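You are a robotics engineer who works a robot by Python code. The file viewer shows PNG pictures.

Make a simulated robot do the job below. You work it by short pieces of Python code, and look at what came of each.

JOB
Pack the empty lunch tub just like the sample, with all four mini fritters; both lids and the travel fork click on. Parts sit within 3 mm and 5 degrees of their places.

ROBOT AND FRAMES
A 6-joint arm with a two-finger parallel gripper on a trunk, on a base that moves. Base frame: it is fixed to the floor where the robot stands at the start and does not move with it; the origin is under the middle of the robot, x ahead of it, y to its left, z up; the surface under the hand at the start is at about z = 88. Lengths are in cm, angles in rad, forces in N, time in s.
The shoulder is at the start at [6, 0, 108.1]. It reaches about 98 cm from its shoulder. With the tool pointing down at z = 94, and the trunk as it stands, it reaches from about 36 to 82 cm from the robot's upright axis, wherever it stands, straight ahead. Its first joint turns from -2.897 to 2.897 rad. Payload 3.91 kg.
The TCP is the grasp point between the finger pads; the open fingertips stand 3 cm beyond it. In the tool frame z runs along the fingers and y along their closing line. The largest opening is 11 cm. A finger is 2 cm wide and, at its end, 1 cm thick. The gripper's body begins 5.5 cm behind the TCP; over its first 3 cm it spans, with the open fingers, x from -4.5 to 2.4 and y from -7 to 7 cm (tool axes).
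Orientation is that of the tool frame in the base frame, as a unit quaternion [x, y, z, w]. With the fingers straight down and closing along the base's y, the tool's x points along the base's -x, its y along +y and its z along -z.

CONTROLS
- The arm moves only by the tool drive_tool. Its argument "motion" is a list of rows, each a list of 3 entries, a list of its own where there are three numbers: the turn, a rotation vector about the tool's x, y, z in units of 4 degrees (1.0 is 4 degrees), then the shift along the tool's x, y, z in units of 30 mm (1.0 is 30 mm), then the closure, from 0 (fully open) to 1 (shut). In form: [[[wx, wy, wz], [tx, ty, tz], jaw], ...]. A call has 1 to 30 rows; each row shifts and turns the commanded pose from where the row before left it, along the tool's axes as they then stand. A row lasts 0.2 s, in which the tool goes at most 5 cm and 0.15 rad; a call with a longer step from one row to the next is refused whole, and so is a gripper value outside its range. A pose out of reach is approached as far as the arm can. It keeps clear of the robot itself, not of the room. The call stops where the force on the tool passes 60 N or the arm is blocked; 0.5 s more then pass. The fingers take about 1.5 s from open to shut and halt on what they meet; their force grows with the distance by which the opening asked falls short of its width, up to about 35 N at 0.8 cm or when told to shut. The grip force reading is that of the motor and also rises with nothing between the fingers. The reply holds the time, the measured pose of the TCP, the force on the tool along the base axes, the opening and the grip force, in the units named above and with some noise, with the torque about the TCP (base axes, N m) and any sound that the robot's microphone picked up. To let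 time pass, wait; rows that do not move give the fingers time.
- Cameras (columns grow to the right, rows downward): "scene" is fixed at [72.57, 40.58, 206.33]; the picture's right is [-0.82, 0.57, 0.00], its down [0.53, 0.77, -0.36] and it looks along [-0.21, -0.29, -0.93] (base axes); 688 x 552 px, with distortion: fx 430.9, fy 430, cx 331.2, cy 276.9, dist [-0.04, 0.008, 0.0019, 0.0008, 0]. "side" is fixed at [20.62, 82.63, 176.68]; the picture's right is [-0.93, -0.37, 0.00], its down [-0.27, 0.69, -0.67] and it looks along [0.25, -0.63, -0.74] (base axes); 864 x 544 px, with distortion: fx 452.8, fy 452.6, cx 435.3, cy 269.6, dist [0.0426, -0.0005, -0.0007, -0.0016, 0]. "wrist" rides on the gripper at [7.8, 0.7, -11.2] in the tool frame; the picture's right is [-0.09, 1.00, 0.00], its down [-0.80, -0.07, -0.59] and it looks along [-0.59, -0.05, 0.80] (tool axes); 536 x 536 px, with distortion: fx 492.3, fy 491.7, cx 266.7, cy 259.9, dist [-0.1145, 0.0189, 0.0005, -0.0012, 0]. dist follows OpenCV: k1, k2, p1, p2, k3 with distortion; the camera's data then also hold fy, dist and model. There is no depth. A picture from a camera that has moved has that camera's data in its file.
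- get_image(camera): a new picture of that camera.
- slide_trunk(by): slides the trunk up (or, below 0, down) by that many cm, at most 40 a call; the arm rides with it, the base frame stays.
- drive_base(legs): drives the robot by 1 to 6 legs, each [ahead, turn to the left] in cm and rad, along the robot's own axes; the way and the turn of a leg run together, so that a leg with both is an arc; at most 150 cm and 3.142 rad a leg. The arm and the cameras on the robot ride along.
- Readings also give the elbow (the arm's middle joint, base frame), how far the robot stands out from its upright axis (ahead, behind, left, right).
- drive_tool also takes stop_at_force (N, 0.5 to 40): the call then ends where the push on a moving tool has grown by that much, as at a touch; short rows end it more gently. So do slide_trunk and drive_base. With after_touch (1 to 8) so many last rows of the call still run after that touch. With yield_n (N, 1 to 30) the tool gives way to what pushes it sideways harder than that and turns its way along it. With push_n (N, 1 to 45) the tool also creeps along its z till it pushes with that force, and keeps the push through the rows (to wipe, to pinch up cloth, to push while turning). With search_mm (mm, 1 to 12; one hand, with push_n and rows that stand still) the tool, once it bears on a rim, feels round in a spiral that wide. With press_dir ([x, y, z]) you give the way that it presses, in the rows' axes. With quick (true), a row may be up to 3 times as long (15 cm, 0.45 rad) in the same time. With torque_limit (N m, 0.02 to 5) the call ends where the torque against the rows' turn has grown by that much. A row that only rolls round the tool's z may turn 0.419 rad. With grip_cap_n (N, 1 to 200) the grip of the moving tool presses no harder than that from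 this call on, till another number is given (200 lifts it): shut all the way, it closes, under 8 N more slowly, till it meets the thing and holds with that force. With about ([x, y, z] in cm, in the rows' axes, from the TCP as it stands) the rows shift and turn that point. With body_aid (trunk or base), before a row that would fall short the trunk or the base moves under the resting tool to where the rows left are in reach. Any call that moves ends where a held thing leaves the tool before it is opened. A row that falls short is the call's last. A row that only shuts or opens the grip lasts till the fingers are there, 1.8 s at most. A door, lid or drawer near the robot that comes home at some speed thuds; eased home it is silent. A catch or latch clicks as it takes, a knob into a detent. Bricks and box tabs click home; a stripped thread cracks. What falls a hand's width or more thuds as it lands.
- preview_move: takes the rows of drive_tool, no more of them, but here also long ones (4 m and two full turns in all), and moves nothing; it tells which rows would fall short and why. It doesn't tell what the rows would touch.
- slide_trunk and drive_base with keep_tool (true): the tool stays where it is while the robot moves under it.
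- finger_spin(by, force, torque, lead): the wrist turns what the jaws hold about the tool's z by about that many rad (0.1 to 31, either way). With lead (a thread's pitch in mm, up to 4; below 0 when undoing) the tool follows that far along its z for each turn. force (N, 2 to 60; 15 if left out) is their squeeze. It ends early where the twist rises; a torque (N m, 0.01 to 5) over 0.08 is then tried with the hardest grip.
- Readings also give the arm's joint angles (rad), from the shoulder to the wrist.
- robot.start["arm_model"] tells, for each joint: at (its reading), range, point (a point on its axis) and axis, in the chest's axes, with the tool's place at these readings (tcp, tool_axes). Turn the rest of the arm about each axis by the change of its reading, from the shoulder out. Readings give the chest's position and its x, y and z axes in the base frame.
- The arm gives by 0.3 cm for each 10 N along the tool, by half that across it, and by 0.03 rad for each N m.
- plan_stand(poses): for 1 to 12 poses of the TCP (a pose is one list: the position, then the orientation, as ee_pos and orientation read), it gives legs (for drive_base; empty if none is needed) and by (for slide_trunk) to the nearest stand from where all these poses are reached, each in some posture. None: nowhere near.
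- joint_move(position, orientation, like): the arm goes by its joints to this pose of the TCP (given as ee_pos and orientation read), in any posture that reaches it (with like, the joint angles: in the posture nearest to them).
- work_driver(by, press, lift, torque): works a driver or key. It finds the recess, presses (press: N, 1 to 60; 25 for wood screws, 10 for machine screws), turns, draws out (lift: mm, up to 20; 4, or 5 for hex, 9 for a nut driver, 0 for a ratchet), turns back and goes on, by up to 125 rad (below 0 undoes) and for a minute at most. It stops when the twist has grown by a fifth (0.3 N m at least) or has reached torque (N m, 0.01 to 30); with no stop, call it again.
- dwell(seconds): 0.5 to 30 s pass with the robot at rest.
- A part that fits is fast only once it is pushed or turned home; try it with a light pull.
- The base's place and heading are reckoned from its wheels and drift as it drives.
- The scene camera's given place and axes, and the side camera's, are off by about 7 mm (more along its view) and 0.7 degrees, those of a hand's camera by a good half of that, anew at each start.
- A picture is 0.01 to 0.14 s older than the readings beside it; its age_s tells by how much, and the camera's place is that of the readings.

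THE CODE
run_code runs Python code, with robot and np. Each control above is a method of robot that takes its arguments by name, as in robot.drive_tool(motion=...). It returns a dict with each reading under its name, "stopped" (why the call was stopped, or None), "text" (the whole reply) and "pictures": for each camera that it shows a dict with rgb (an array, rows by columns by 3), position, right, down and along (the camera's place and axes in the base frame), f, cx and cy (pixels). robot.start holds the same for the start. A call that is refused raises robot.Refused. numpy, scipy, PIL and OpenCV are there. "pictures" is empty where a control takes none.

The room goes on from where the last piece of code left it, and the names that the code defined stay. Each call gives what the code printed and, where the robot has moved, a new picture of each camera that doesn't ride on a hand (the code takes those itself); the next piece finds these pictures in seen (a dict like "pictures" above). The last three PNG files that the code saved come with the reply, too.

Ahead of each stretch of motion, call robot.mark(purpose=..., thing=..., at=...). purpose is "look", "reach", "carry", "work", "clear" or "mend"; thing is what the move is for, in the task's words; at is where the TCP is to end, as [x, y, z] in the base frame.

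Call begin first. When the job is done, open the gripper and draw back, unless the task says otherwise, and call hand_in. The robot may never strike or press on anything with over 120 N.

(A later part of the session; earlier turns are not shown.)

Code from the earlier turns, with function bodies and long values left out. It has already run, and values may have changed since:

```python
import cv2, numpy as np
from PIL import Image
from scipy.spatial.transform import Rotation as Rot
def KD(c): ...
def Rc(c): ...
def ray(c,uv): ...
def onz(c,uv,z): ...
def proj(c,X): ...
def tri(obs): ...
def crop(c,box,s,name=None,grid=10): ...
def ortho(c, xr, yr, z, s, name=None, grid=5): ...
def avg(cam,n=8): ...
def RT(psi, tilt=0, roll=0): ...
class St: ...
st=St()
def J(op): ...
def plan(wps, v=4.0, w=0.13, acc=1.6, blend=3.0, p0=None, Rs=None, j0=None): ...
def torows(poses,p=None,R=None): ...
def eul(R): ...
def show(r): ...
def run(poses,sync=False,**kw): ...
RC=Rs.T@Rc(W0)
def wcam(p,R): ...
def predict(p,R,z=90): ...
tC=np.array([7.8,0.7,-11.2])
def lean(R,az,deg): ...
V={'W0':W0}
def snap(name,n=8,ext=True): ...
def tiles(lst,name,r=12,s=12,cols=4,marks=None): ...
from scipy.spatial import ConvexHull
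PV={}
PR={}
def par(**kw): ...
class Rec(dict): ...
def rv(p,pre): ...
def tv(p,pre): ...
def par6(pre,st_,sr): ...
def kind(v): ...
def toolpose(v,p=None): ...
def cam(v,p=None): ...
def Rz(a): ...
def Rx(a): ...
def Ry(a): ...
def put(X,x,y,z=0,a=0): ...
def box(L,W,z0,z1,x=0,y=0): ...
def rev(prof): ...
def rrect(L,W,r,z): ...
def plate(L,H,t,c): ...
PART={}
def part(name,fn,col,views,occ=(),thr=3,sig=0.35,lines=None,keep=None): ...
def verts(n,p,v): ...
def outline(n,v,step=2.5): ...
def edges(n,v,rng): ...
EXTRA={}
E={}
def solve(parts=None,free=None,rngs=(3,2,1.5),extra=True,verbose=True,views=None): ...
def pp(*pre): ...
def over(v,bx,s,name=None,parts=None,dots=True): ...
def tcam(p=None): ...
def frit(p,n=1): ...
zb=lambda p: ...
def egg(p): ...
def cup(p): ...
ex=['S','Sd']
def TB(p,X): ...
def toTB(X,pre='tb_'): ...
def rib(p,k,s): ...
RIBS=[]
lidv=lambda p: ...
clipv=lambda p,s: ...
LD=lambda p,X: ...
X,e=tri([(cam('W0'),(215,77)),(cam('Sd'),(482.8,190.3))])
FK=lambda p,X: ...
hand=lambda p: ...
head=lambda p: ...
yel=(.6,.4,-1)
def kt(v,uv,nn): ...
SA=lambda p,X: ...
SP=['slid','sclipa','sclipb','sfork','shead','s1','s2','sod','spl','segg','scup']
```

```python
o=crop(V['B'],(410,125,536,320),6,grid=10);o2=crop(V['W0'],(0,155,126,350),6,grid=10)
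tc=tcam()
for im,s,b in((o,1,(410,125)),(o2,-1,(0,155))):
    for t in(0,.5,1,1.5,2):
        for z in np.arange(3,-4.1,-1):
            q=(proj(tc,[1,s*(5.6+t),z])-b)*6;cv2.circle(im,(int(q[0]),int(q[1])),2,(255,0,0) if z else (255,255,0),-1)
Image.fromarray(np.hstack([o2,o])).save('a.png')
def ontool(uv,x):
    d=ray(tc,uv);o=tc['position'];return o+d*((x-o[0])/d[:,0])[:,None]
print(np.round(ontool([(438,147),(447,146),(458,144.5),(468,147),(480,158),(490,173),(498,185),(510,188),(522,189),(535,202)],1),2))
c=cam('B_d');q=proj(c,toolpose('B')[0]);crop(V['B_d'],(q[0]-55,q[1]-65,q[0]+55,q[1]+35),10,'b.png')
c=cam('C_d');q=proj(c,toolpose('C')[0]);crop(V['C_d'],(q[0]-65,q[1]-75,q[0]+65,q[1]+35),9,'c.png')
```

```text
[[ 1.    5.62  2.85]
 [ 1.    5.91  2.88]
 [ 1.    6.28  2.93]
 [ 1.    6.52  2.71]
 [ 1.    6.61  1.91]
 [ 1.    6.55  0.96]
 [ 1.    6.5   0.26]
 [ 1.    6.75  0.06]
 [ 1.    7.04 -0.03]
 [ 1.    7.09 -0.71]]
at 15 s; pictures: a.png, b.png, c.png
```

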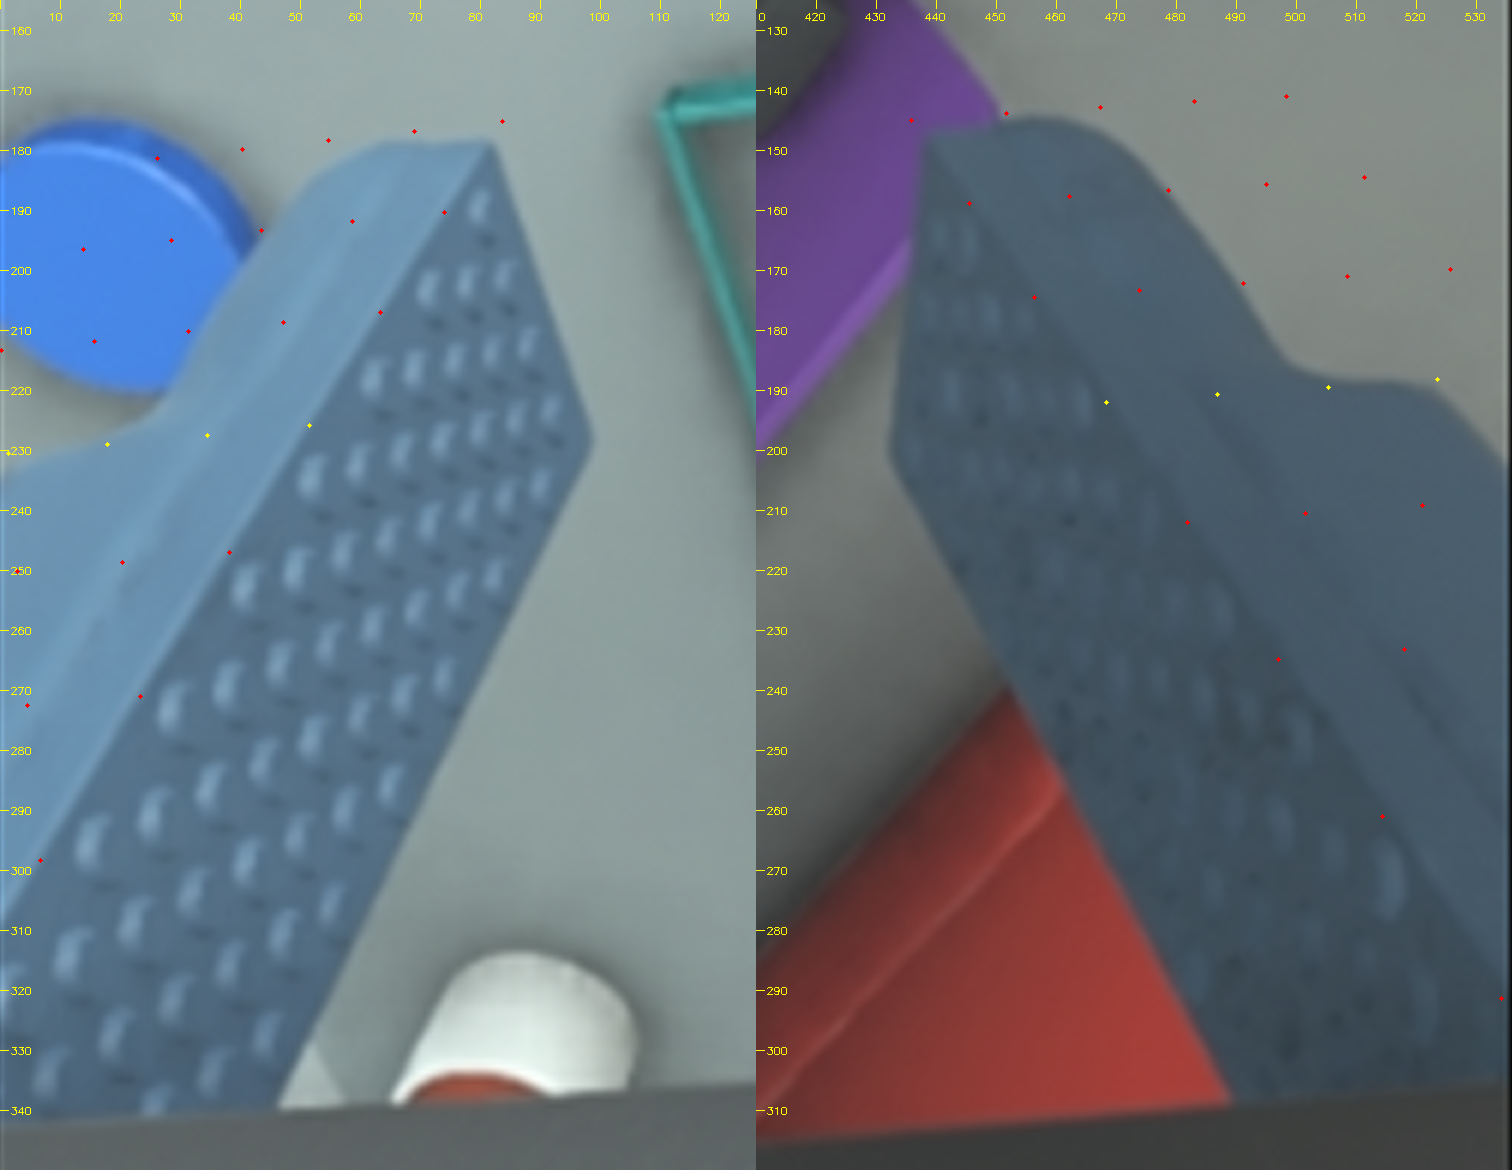

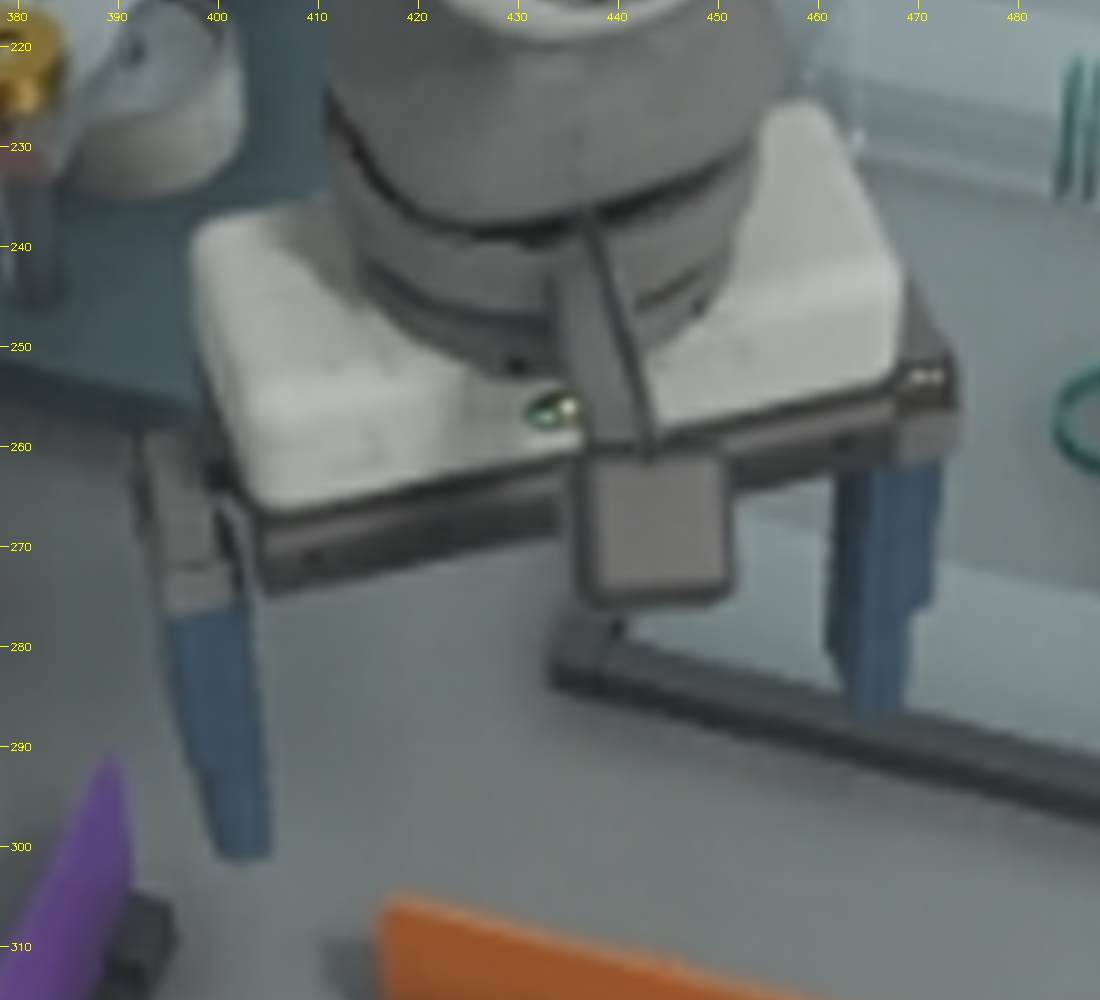

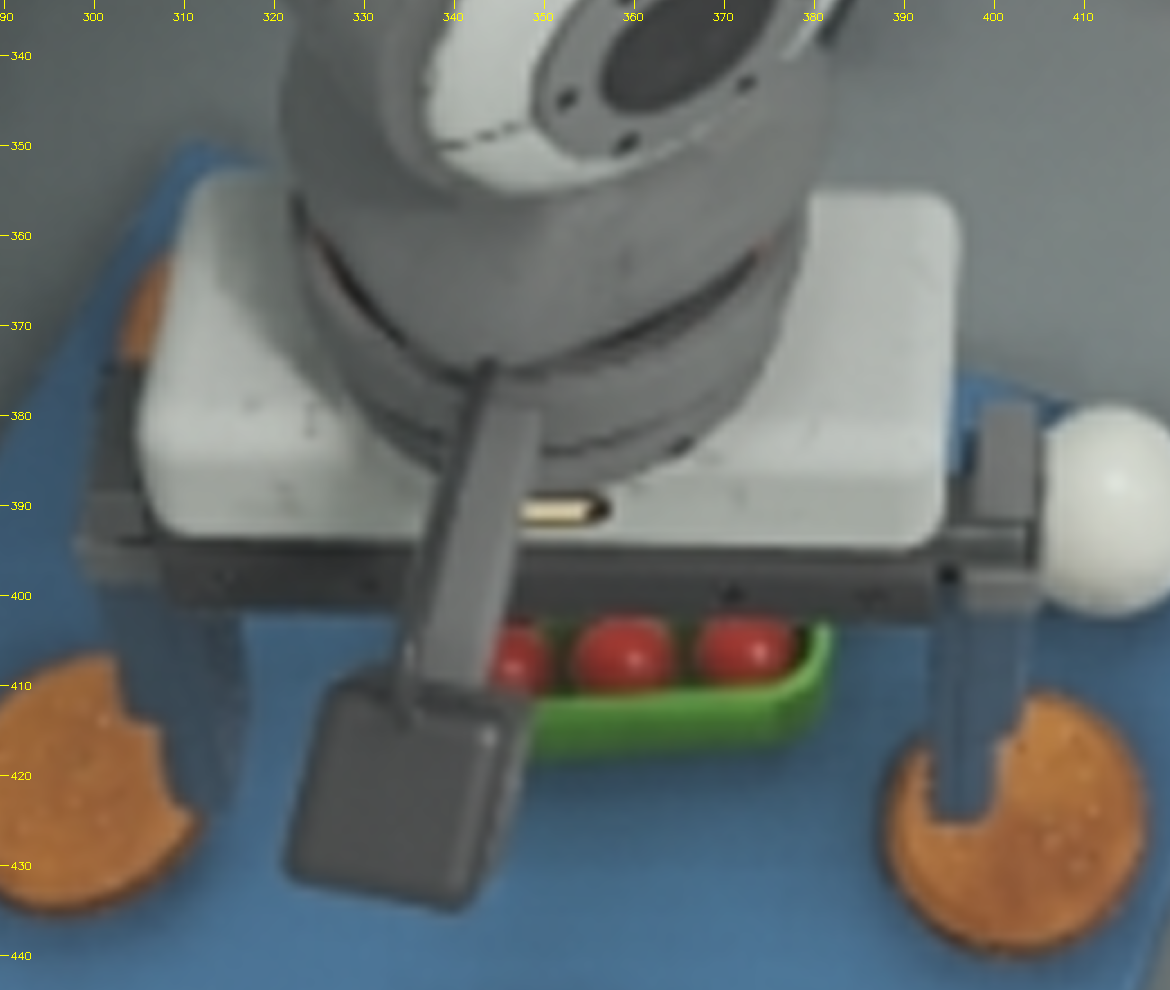

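```python
def grid(x,y,z,d=.25):
    g=np.stack(np.meshgrid(*[np.linspace(a,b,max(2,int(abs(b-a)/d)+1)) for a,b in(x,y,z)],indexing='ij'),-1)
    m=np.ones(g.shape[:3],bool);m[1:-1,1:-1,1:-1]=False;return g[m]
def gripper(op):
    o=[grid((-4.5,2.4),(-7,7),(-8.5,-5.5),.5),grid((6,11),(-1.3,2.7),(-14.5,-9.8),.5)]
    for s in(-1,1):o+=[grid((-1,1),(s*op/2,s*(op/2+1)),(0,3)),grid((-1,1),(s*op/2,s*(op/2+1.5)),(-5.5,0))]
    return np.vstack(o)
def walls():
    L,W,H=10.03,6.72,PV['tb_H']+.08;d={}
    for s in(-1,1):
        d['end%+d'%s]=TB(PV,box(.32,14,0,H,s*(L+.16),0));d['side%+d'%s]=TB(PV,box(20.6,.32,0,H,0,s*(W+.16)))
    for n in RIBS:d[n]=verts(n,PV,None)
    return d
def clear(p,R,op,obs,top=4):
    G=gripper(op)@R.T+p;o={}
    for n,X in obs.items():
        e=ConvexHull(X).equations;o[n]=round(float((G@e[:,:3].T+e[:,3]).max(1).min()),2)
    return sorted(o.items(),key=lambda a:a[1])[:top]
def world(*names): return {n:verts(n,PV,None) for n in names}
def fmask(op):
    m=np.zeros((536,536),np.uint8);cv2.fillPoly(m,[np.array([(0,342),(536,304),(536,536),(0,536)],np.int32)],1);tc=tcam();h=op/2+PV['fg_o']-5.5
    for s in(-1,1):
        for X in(box(2,1,0,3,0,s*(h+.5)),box(2,1.5,-5.5,0,0,s*(h+.75))):
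            cv2.fillConvexPoly(m,cv2.convexHull(np.round(proj(tc,X)).astype(np.int32)),1)
    return m
def meas():
    c=robot.get_image(camera='wrist')['pictures']['wrist'];R=Rc(c)@RC.T;return c['position']-R@tC,R
def snap(name,n=8,ext=False):
    c=avg('wrist',n); c['cmd']=(st.p.copy(),st.R.copy()); c['read']={k:v for k,v in st.last.items() if k!='pictures'};c['mask']=fmask(st.last['opening'])
    V[name]=c
    if ext: V[name+'_s']=avg('scene',6); V[name+'_d']=avg('side',6)
    p,R=toolpose(name); print(name,'tcp from cam',np.round(p,2),eul(R),'bias',np.round(p-st.p,2),np.round(np.degrees(Rot.from_matrix(R@st.R.T).as_rotvec()),2))
    return c
BIAS=np.array([.06,-.04,-.35])
def hd(psi): return np.array([np.cos(np.radians(psi)),np.sin(np.radians(psi)),0])
def gpose(c,psi,al,low,front):
    # c: point on the thing's axis at its underside; low: height of the lowest tip corner over it; front: how far the leading tip corner stands beyond the axis
    R=RT(psi,al);s=1 if al>=0 else -1
    tip=np.array(c,float)+s*hd(psi)*(front-np.cos(np.radians(al)))+[0,0,low+abs(np.sin(np.radians(al)))]
    return tip-3*R[:,2],R
FS={1:(-6.12,-3.2),2:(-6.12,3.2)}
for k,psi,al in((2,42.9,12),(1,-37.1,-12)):
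    ob=walls();ob['other']=TB(PV,frit(PV,1)+[*FS[3-k],.3])
    p,R=gpose(TB(PV,[*FS[k],.3]),psi,al,.3,.75);print(k,p,clear(p,R,5.6,ob),clear(p,R,6.2,ob))
for i in range(1,5):
    ob=world('egg','cup','od','pd',*['f%d'%j for j in range(1,5) if j!=i])
    for psi,al in((42.9,12),(-37.1,-12),(-55,-12)):
        p,R=gpose([PV['f%d_x'%i],PV['f%d_y'%i],zb(PV)],psi,al,.3,.75);wc=p-20.5*R[:,2]
        print(i,psi,np.round(np.linalg.norm(wc-[6,0,108.1]),1),clear(p,R,7.2,ob,2))
```

```text
2 [43.58702896  6.90347938 92.03507685] [('rib1a', 0.37), ('side+1', 0.5), ('end-1', 0.52), ('other', 0.71)] [('rib1a', 0.17), ('end-1', 0.29), ('side+1', 0.31), ('rib1b', 0.55)]
1 [38.49844529  6.6510572  92.03507685] [('rib0a', 0.38), ('side-1', 0.5), ('end-1', 0.52), ('other', 0.71)] [('rib0a', 0.17), ('end-1', 0.29), ('side-1', 0.31), ('rib0b', 0.55)]
1 42.9 56.7 [('egg', 0.23), ('cup', 2.09)]
1 -37.1 61.7 [('egg', 0.68), ('cup', 1.72)]
1 -55 60.1 [('cup', 0.83), ('egg', 1.96)]
2 42.9 69.0 [('cup', 3.0), ('f3', 6.9)]
2 -37.1 73.8 [('cup', 3.8), ('f1', 4.64)]
2 -55 72.3 [('f1', 4.47), ('cup', 4.62)]
3 42.9 74.0 [('f4', 3.68), ('cup', 4.12)]
3 -37.1 79.8 [('cup', 2.5), ('f4', 4.64)]
3 -55 78.2 [('cup', 1.94), ('f4', 5.86)]
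4 42.9 68.5 [('cup', 2.48), ('f3', 4.25)]
4 -37.1 75.0 [('f3', 5.56), ('pd', 5.89)]
4 -55 73.4 [('pd', 4.85), ('cup', 6.05)]
at 15 s; pictures: none, as the robot has not moved
```

```python
for th,al,fr in((40,10,.75),(39,10,.75),(38,10,.7),(39,9,.75)):
    ob=walls();ob['other']=TB(PV,frit(PV,2)+[*FS[1],.3])
    p,R=gpose(TB(PV,[*FS[2],.3]),2.9+th,al,.3,fr);print(th,al,fr,clear(p,R,6.2,ob))
def go(wps,v=4.0,w=0.13,acc=1.6,blend=3.0,tail=0,kw=None,check=True):
    ps=plan([(np.array(p)-BIAS,None if R is None else RB.T@R,j) for p,R,j in wps],v=v,w=w,acc=acc,blend=blend);ps+= [ps[-1]]*tail
    if check:
        t=robot.preview_move(motion=torows(ps if len(ps)<=30 else ps[::-1][::2][::-1]))['text']
        if 'every row' not in t: raise Exception(t)
    print('rows',len(ps),end=' ')
    return run(ps,**(kw or {}))
RB=np.eye(3)
up=lambda h:np.array([0,0,h])
p,R=gpose([PV['f1_x'],PV['f1_y'],zb(PV)],-44,-10,.3,.75)
robot.mark(purpose='reach',thing='mini fritter',at=p.tolist())
go([(p+[-.5,-5,8],RT(-40,-9),J(7.2)),(p+up(3),R,None)],blend=5)
snap('f1a',ext=True)
PART['f1']['views'].append('f1a');E['f1','f1a']=edges('f1','f1a',4)
o=over('f1a',(0,0,536,350),2.4,None,['f1','egg','cup','board'])
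cs,_=cv2.findContours(V['f1a']['mask'],cv2.RETR_LIST,cv2.CHAIN_APPROX_SIMPLE);cv2.polylines(o,[np.round(c*2.4).astype(np.int32) for c in cs],True,(255,255,0),1);Image.fromarray(o).save('a.png')
```

```text
40 10 0.75 [('rib1a', 0.17), ('end-1', 0.24), ('side+1', 0.31), ('other', 0.45)]
39 10 0.75 [('rib1a', 0.17), ('end-1', 0.19), ('side+1', 0.35), ('other', 0.53)]
38 10 0.7 [('rib1a', 0.16), ('end-1', 0.18), ('side+1', 0.44), ('other', 0.54)]
39 9 0.75 [('end-1', 0.16), ('rib1a', 0.16), ('side+1', 0.35), ('rib1b', 0.56)]
rows 10 t 17.6 pos [41.37, 50.19, 95.74] cmd [41.42 50.17 96.04] ypr [-43.59   9.93   0.11] F [0.0, -0.2, 0.0] T [-0.01, 0.0, 0.0] open 7.17 grip 0.1 stop None
    ["joints allow a turn about the tool's z of: [1.396, -4.538]"]
f1a tcp from cam [41.42 50.02 95.6 ] [-43.79   9.9    0.18] bias [-0.   -0.16 -0.43] [ 0.06 -0.2   0.18]
at 18 s; pictures: scene, side, a.png
```

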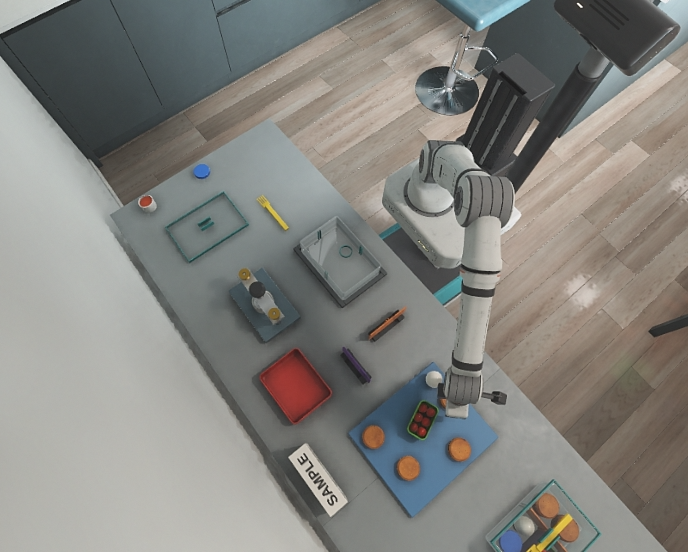

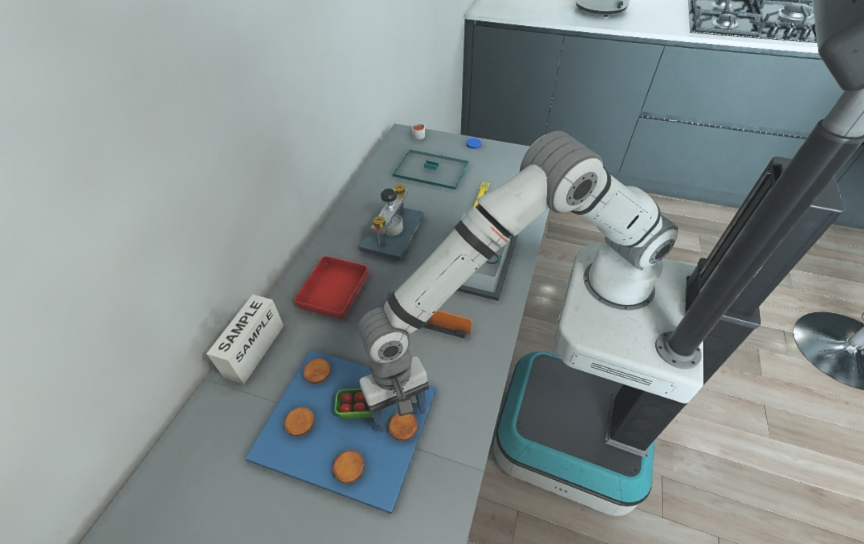

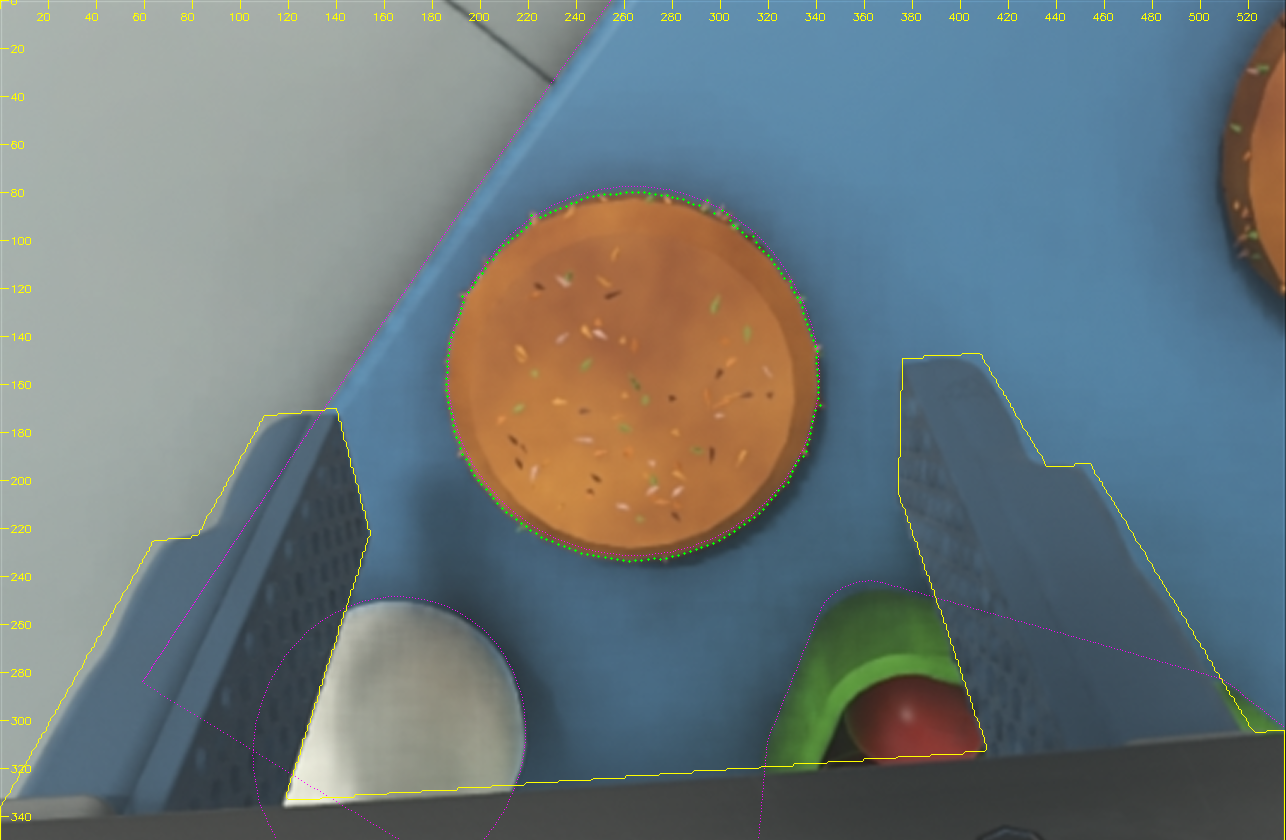

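```python
def inhand(p,v,X):
    pt,Rt=toolpose(v,p);return np.array(X)@Rt.T+pt
def fing(p,v):
    if v+'.op' not in PV: par(**{v+'.op':(V[v]['read']['opening'] if 'read' in V[v] else 11.,.03)})
    h=p[v+'.op']/2+p['fg_o']-5.5;w=p['fg_w'];z=p['fg_z']
    return inhand(p,v,[[x,s*(h+t),zz] for s in(-1,1) for x,t,zz in((w,.3,z),(w,0,z),(-w,0,z),(-w,0,-1.2))])
for v in['A','C','F','f1a']:V[v+'f']=dict(V[v],mask=np.zeros((536,536),np.uint8))
part('fing',fing,None,['Af','Cf','Ff','f1af'],lines=[(0,1),(1,2),(2,3),(4,5),(5,6),(6,7)],thr=5)
EXTRA.pop('fing')
for n in['egg','cup','board','f2']:PART[n]['views'].append('f1a')
PART['lid']['sig']=.8
solve(rngs=(3,2,1.5),verbose=False);pp('he_','fg_','zt','bd_','fr_','f1_','f1a.','tb_','eg_','cu_')
p,R=gpose([PV['f1_x'],PV['f1_y'],zb(PV)],-44,-10,.3,.75);print(p)
```

```text
he_tx=-0.25(0.04)  he_ty=0.15(0.01)  he_tz=0.18(0.07)  he_rx=-0.32(0.04)  he_ry=-0.38(0.05)  he_rz=0.29(0.04)
fg_o=5.60(0.02)  fg_z=2.92(0.07)  fg_w=0.97(0.01)
zt=88.21(0.09)
bd_x=52.23(0.04)  bd_y=53.38(0.03)  bd_a=2.83(0.09)  bd_L=29.87(0.06)  bd_W=24.94(0.04)  bd_h=0.95(0.05)
fr_R=2.80(0.01)  fr_H=1.52(0.04)  fr_r=2.55(0.03)  fr_c=0.32(0.03)
f1_x=40.98(0.03)  f1_y=50.62(0.03)
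f1a.tx=-0.01(0.02)  f1a.ty=0.06(0.02)  f1a.tz=0.01(0.02)  f1a.rx=0.03(0.05)  f1a.ry=-0.00(0.05)  f1a.rz=-0.01(0.04)
tb_x=41.34(0.04)  tb_y=1.20(0.04)  tb_a=-87.17(0.07)  tb_L=20.72(0.10)  tb_W=14.10(0.06)  tb_H=6.16(0.07)  tb_r=0.92(0.11)  tb_f=0.32(0.04)
eg_x=41.62(0.03)  eg_y=43.91(0.04)  eg_r=2.14(0.01)  eg_h=2.83(0.04)  eg_k=0.09(0.04)  eg_z=2.61(0.09)
cu_x=50.73(0.03)  cu_y=49.97(0.03)  cu_a=24.72(0.17)  cu_L=9.35(0.03)  cu_W=5.30(0.04)  cu_H=3.24(0.06)  cu_r=1.27(0.05)  cu_d=0.44(0.02)
[41.52392264 50.09698649 92.58953866]
at 18 s; pictures: none, as the robot has not moved
```

```python
BIAS=np.array([0.0,-.1,-.41])
def jaws(j,n=1,**kw):
    return run([(st.p,st.R,j)]*n,**kw)
go([(p,R,None)],acc=.8)
snap('f1b')
jaws(1.,grip_cap_n=8)
snap('f1c')
Image.fromarray(np.hstack([over(v,(90,60,450,340),2,None,['f1']) for v in('f1b','f1c')])).save('a.png')
```

```text
rows 4 t 18.9 pos [41.49, 50.2, 92.78] cmd [41.52 50.2  93.  ] ypr [-43.59   9.93   0.11] F [-0.4, 0.3, -0.6] T [-0.03, 0.02, 0.01] open 7.17 grip 0.1 stop None
    ["joints allow a turn about the tool's z of: [1.396, -4.538]"]
f1b tcp from cam [41.47 50.19 92.67] [-43.82  10.04   0.25] bias [-0.05 -0.   -0.33] [ 0.21 -0.14  0.14]
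t 20.4 pos [41.49, 50.18, 92.78] cmd [41.52 50.2  93.  ] ypr [-43.85   9.93   0.09] F [0.4, -0.3, 1.6] T [0.01, 0.02, -0.04] open 5.49 grip 5.4 stop None
    ['mean force: [0.03, -0.02, 0.15]', "joints allow a turn about the tool's z of: [1.396, -4.538]"]
f1c tcp from cam [41.47 50.17 92.68] [-44.04  10.06   0.25] bias [-0.05 -0.02 -0.32] [ 0.22 -0.13 -0.08]
at 20 s; pictures: scene, side, a.png
```

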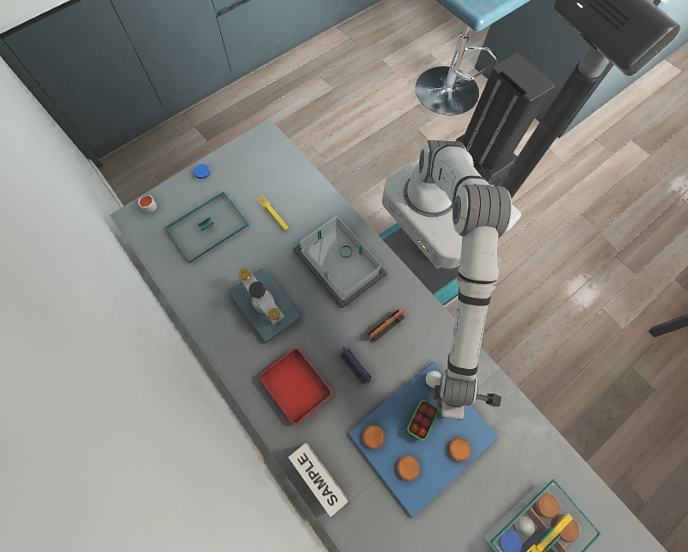

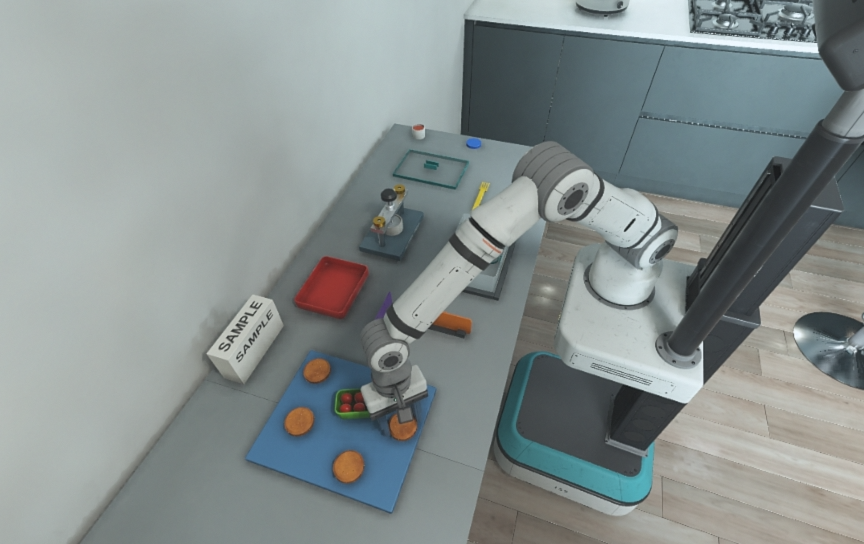

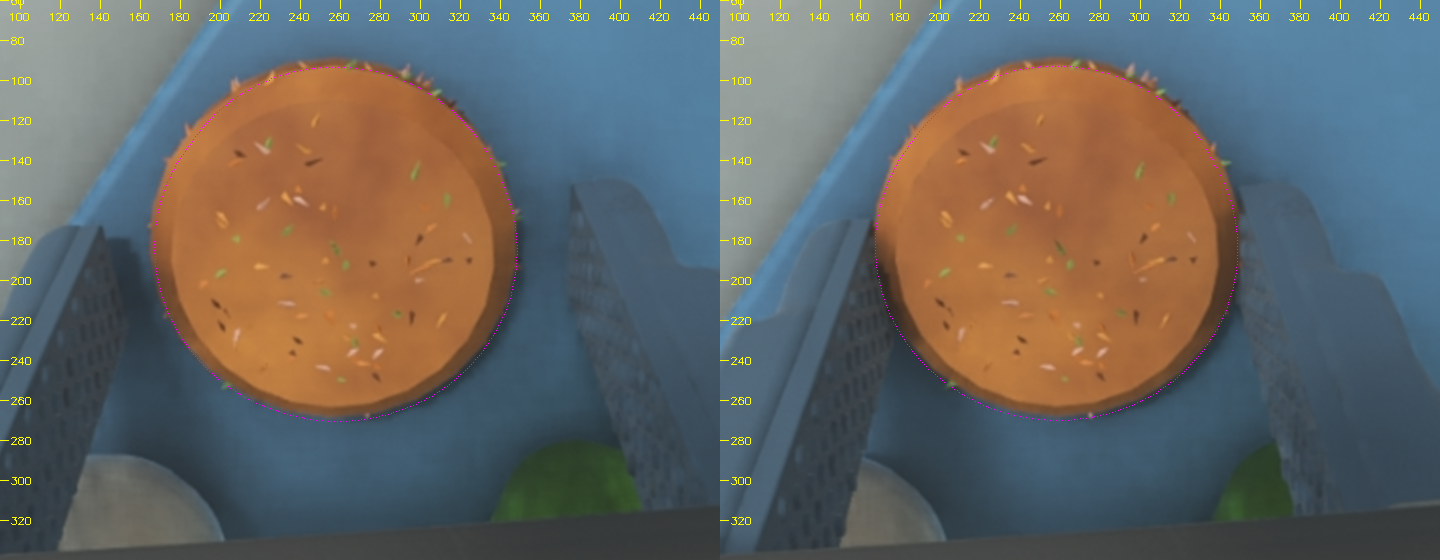

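```python
for k in list(PR):
    if '.t' in k: PR[k]=(0,.05)
    if '.r' in k: PR[k]=(0,.08)
def toolpose(v,p=None):
    c=V[v]
    if 'Rt' not in c:
        c['Rt']=Rc(c)@RC.T;c['pt']=c['position']-c['Rt']@tC
    if v+'.tx' not in PV: par6(v+'.',0.05,0.08)
    p=PV if p is None else p
    return c['pt']+tv(p,v+'.'),rv(p,v+'.')@c['Rt']
par(fr_rt=(2.35,.1),fr_ct=(.4,.1),fr_r=(2.6,.1),fr_c=(.2,.1))
def frit(p,n=1): return rev([(p['fr_r'],0),(p['fr_R'],p['fr_c']),(p['fr_R'],n*p['fr_H']-p['fr_ct']),(p['fr_rt'],n*p['fr_H'])])
for n in['f1','egg','cup','board']:PART[n]['views'].append('f1b')
solve(rngs=(4,2,1.5),verbose=False);pp('he_','fg_','zt','bd_','fr_','f1_','f1a.','f1b.','tb_','s1_','s2_')
FC=(1,-.2,-.8)
def take(name,shape,col,v,c,a=0,sd=(.3,.3,.02),sr=(0,0,0),**kw):
    # the held thing, as it stood (origin c, yaw a) when picture v was taken
    pt,Rt=toolpose(v);c=np.array(c,float)
    par(**{name+'_t'+k:(0,s) for k,s in zip('xyz',sd)},**{name+'_r'+k:(0,s) for k,s in zip('xyz',sr)})
    HOLD[name]=lambda p:(Rt.T@(c+Rz(a)@tv(p,name+'_')-pt),Rt.T@Rz(a)@rv(p,name+'_'))
    def fn(p,v):
        h,Rh=HOLD[name](p);return inhand(p,v,shape(p)@Rh.T+h)
    part(name,fn,col,[v],**kw)
HOLD={}
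def held(name,v):
    h,Rh=HOLD[name](PV);pt,Rt=toolpose(v);return pt+Rt@h,Rt@Rh
def want(name,c,a):
    h,Rh=HOLD[name](PV);R=Rz(a)@Rh.T;return np.array(c)-R@h,R
take('h1',frit,FC,'f1c',[PV['f1_x'],PV['f1_y'],zb(PV)],-44)
solve(['h1'],free=['h1_'],extra=False);pp('h1_t')
pp_,Rp=want('h1',TB(PV,[*FS[1],.3]),-37.1)
robot.mark(purpose='carry',thing='mini fritter',at=pp_.tolist())
BIAS=np.array([.03,-.05,-.35])
go([(p+up(9),R,None),(pp_+[0,9,9],Rp,None),(pp_+up(7),Rp,None)],blend=[2.5,4])
snap('f1d');PART['h1']['views']=['f1d'];solve(['h1'],free=['h1_'],extra=False);pp('h1_t')
TUB=RIBS+['ring','rim','frame']
over('f1d',(0,0,536,350),2.4,'a.png',['h1']+TUB)
print(toTB(held('h1','f1d')[0]))
```

```text
he_tx=-0.29(0.04)  he_ty=0.16(0.02)  he_tz=0.16(0.09)  he_rx=-0.31(0.05)  he_ry=-0.34(0.06)  he_rz=0.33(0.04)
fg_o=5.58(0.03)  fg_z=2.86(0.08)  fg_w=0.97(0.01)
zt=88.27(0.10)
bd_x=52.13(0.04)  bd_y=53.33(0.04)  bd_a=2.80(0.09)  bd_L=29.66(0.06)  bd_W=24.93(0.05)  bd_h=1.17(0.06)
fr_R=2.80(0.01)  fr_H=1.55(0.05)  fr_r=2.60(0.10)  fr_c=0.13(0.04)  fr_rt=2.33(0.06)  fr_ct=0.55(0.06)
f1_x=40.96(0.03)  f1_y=50.64(0.03)
f1a.tx=-0.04(0.03)  f1a.ty=0.09(0.02)  f1a.tz=0.05(0.03)  f1a.rx=0.05(0.07)  f1a.ry=-0.02(0.07)  f1a.rz=-0.02(0.05)
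f1b.tx=0.08(0.03)  f1b.ty=-0.05(0.02)  f1b.tz=-0.05(0.03)  f1b.rx=0.00(0.08)  f1b.ry=0.03(0.08)  f1b.rz=0.02(0.06)
tb_x=41.33(0.05)  tb_y=1.20(0.05)  tb_a=-87.18(0.08)  tb_L=20.61(0.08)  tb_W=14.04(0.06)  tb_H=6.22(0.06)  tb_r=0.82(0.11)  tb_f=0.33(0.04)
s1_u=-6.14(0.03)  s1_w=-3.20(0.03)
s2_u=-6.15(0.03)  s2_w=3.27(0.04)
h1/f1c n169 0.27
h1_tx=-0.08(0.01)  h1_ty=0.03(0.01)  h1_tz=0.02(0.01)
rows 16 t 23.3 pos [38.8, 20.06, 101.14] cmd [38.4   6.73 99.14] ypr [-38.07  10.08   0.04] F [-0.7, 0.5, 0.7] T [0.0, 0.02, 0.02] open 4.13 grip 0.1 stop stopped in row 12: the held thing left the tool; the commanded pose is now the measured one
    ["joints allow a turn about the tool's z of: [1.92, -3.84]", 'heard: thud', 'stopped in row 12: the held thing left the tool; the commanded pose is now the measured one']
f1d tcp from cam [ 38.91  20.08 100.97] [-38.09   9.99   0.11] bias [ 0.11  0.02 -0.17] [-0.01 -0.11 -0.04]

h1_tx=-0.08(0.01)  h1_ty=0.03(0.01)  h1_tz=0.02(0.01)
[-19.474229    -2.05436011   9.47891521]
at 24 s; pictures: scene, side, a.png
```

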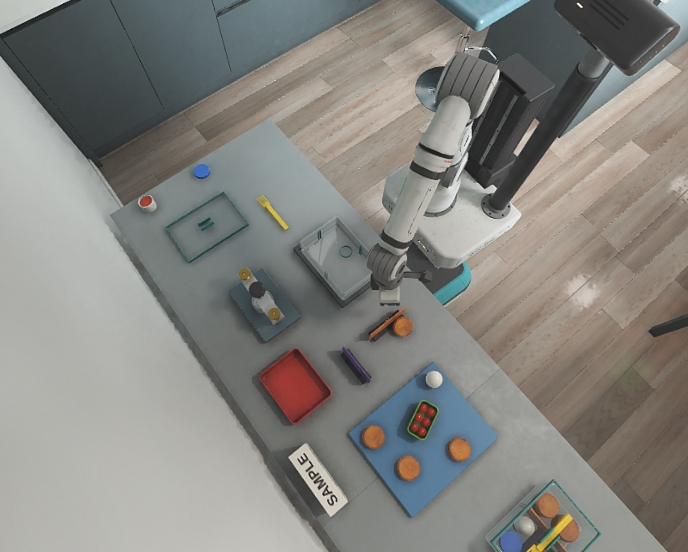

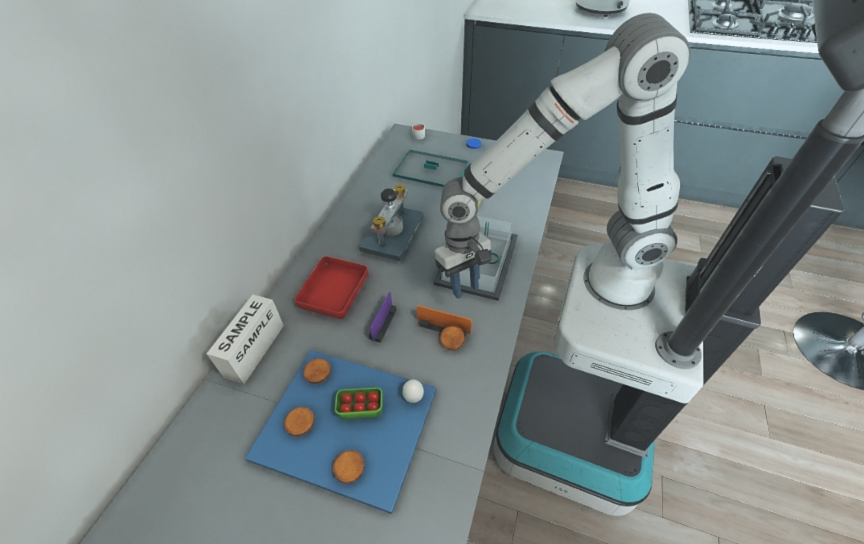

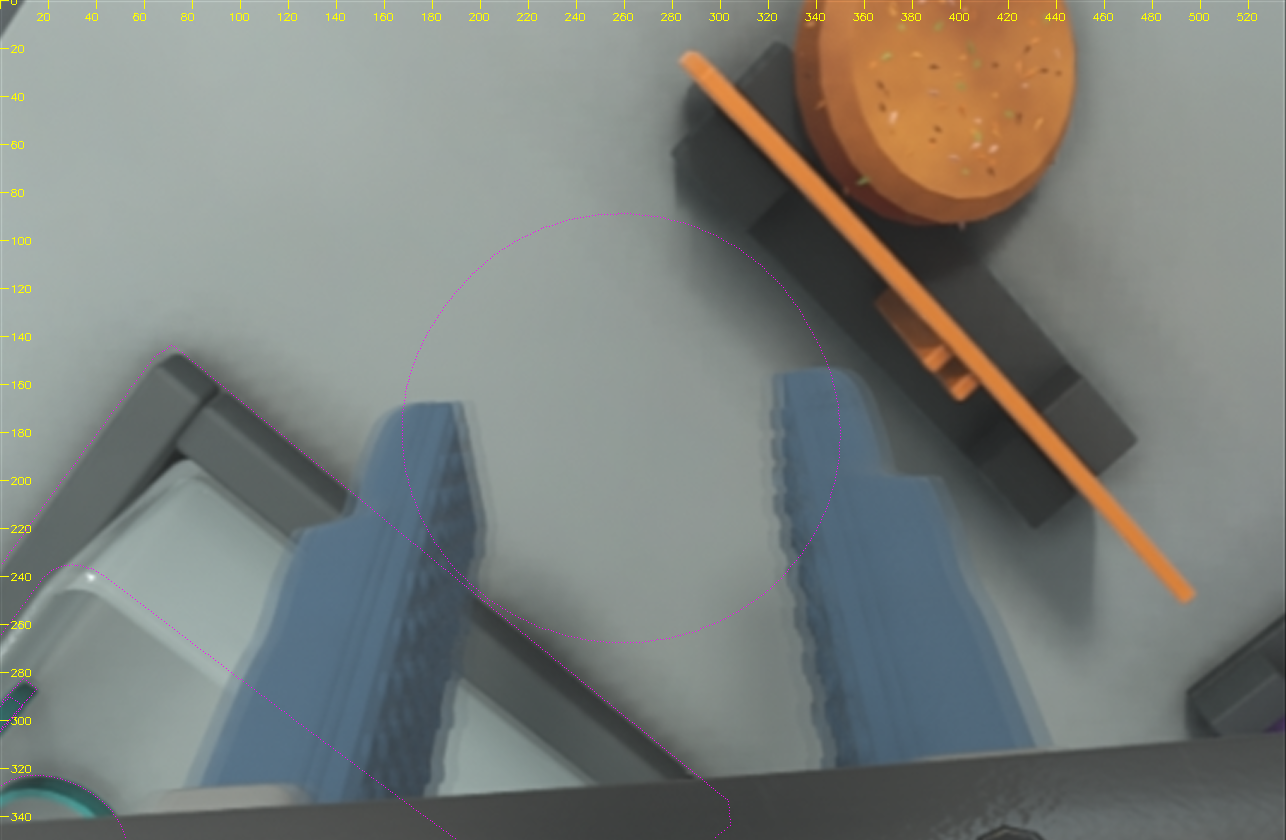

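```python
snap('f1e',ext=True);V['f1e']['mask']=fmask(3.3)
crop(V['f1e'],(260,0,536,270),4.5,'a.png')
Image.fromarray(np.hstack([crop(V['f1e_s'],(362,298,422,352),11,grid=10),crop(V['f1e_d'],(412,300,480,354),11,grid=10)])).save('b.png')
Image.fromarray(np.hstack([crop(V['F'],(345,195,435,285),7,grid=10),crop(V['C'],(360,230,450,320),7,grid=10)])).save('c.png')
```

```text
f1e tcp from cam [ 38.86  20.2  101.03] [-38.11  10.06   0.19] bias [ 0.06  0.14 -0.11] [ 0.1  -0.11 -0.07]
at 26 s; pictures: a.png, b.png, c.png
```

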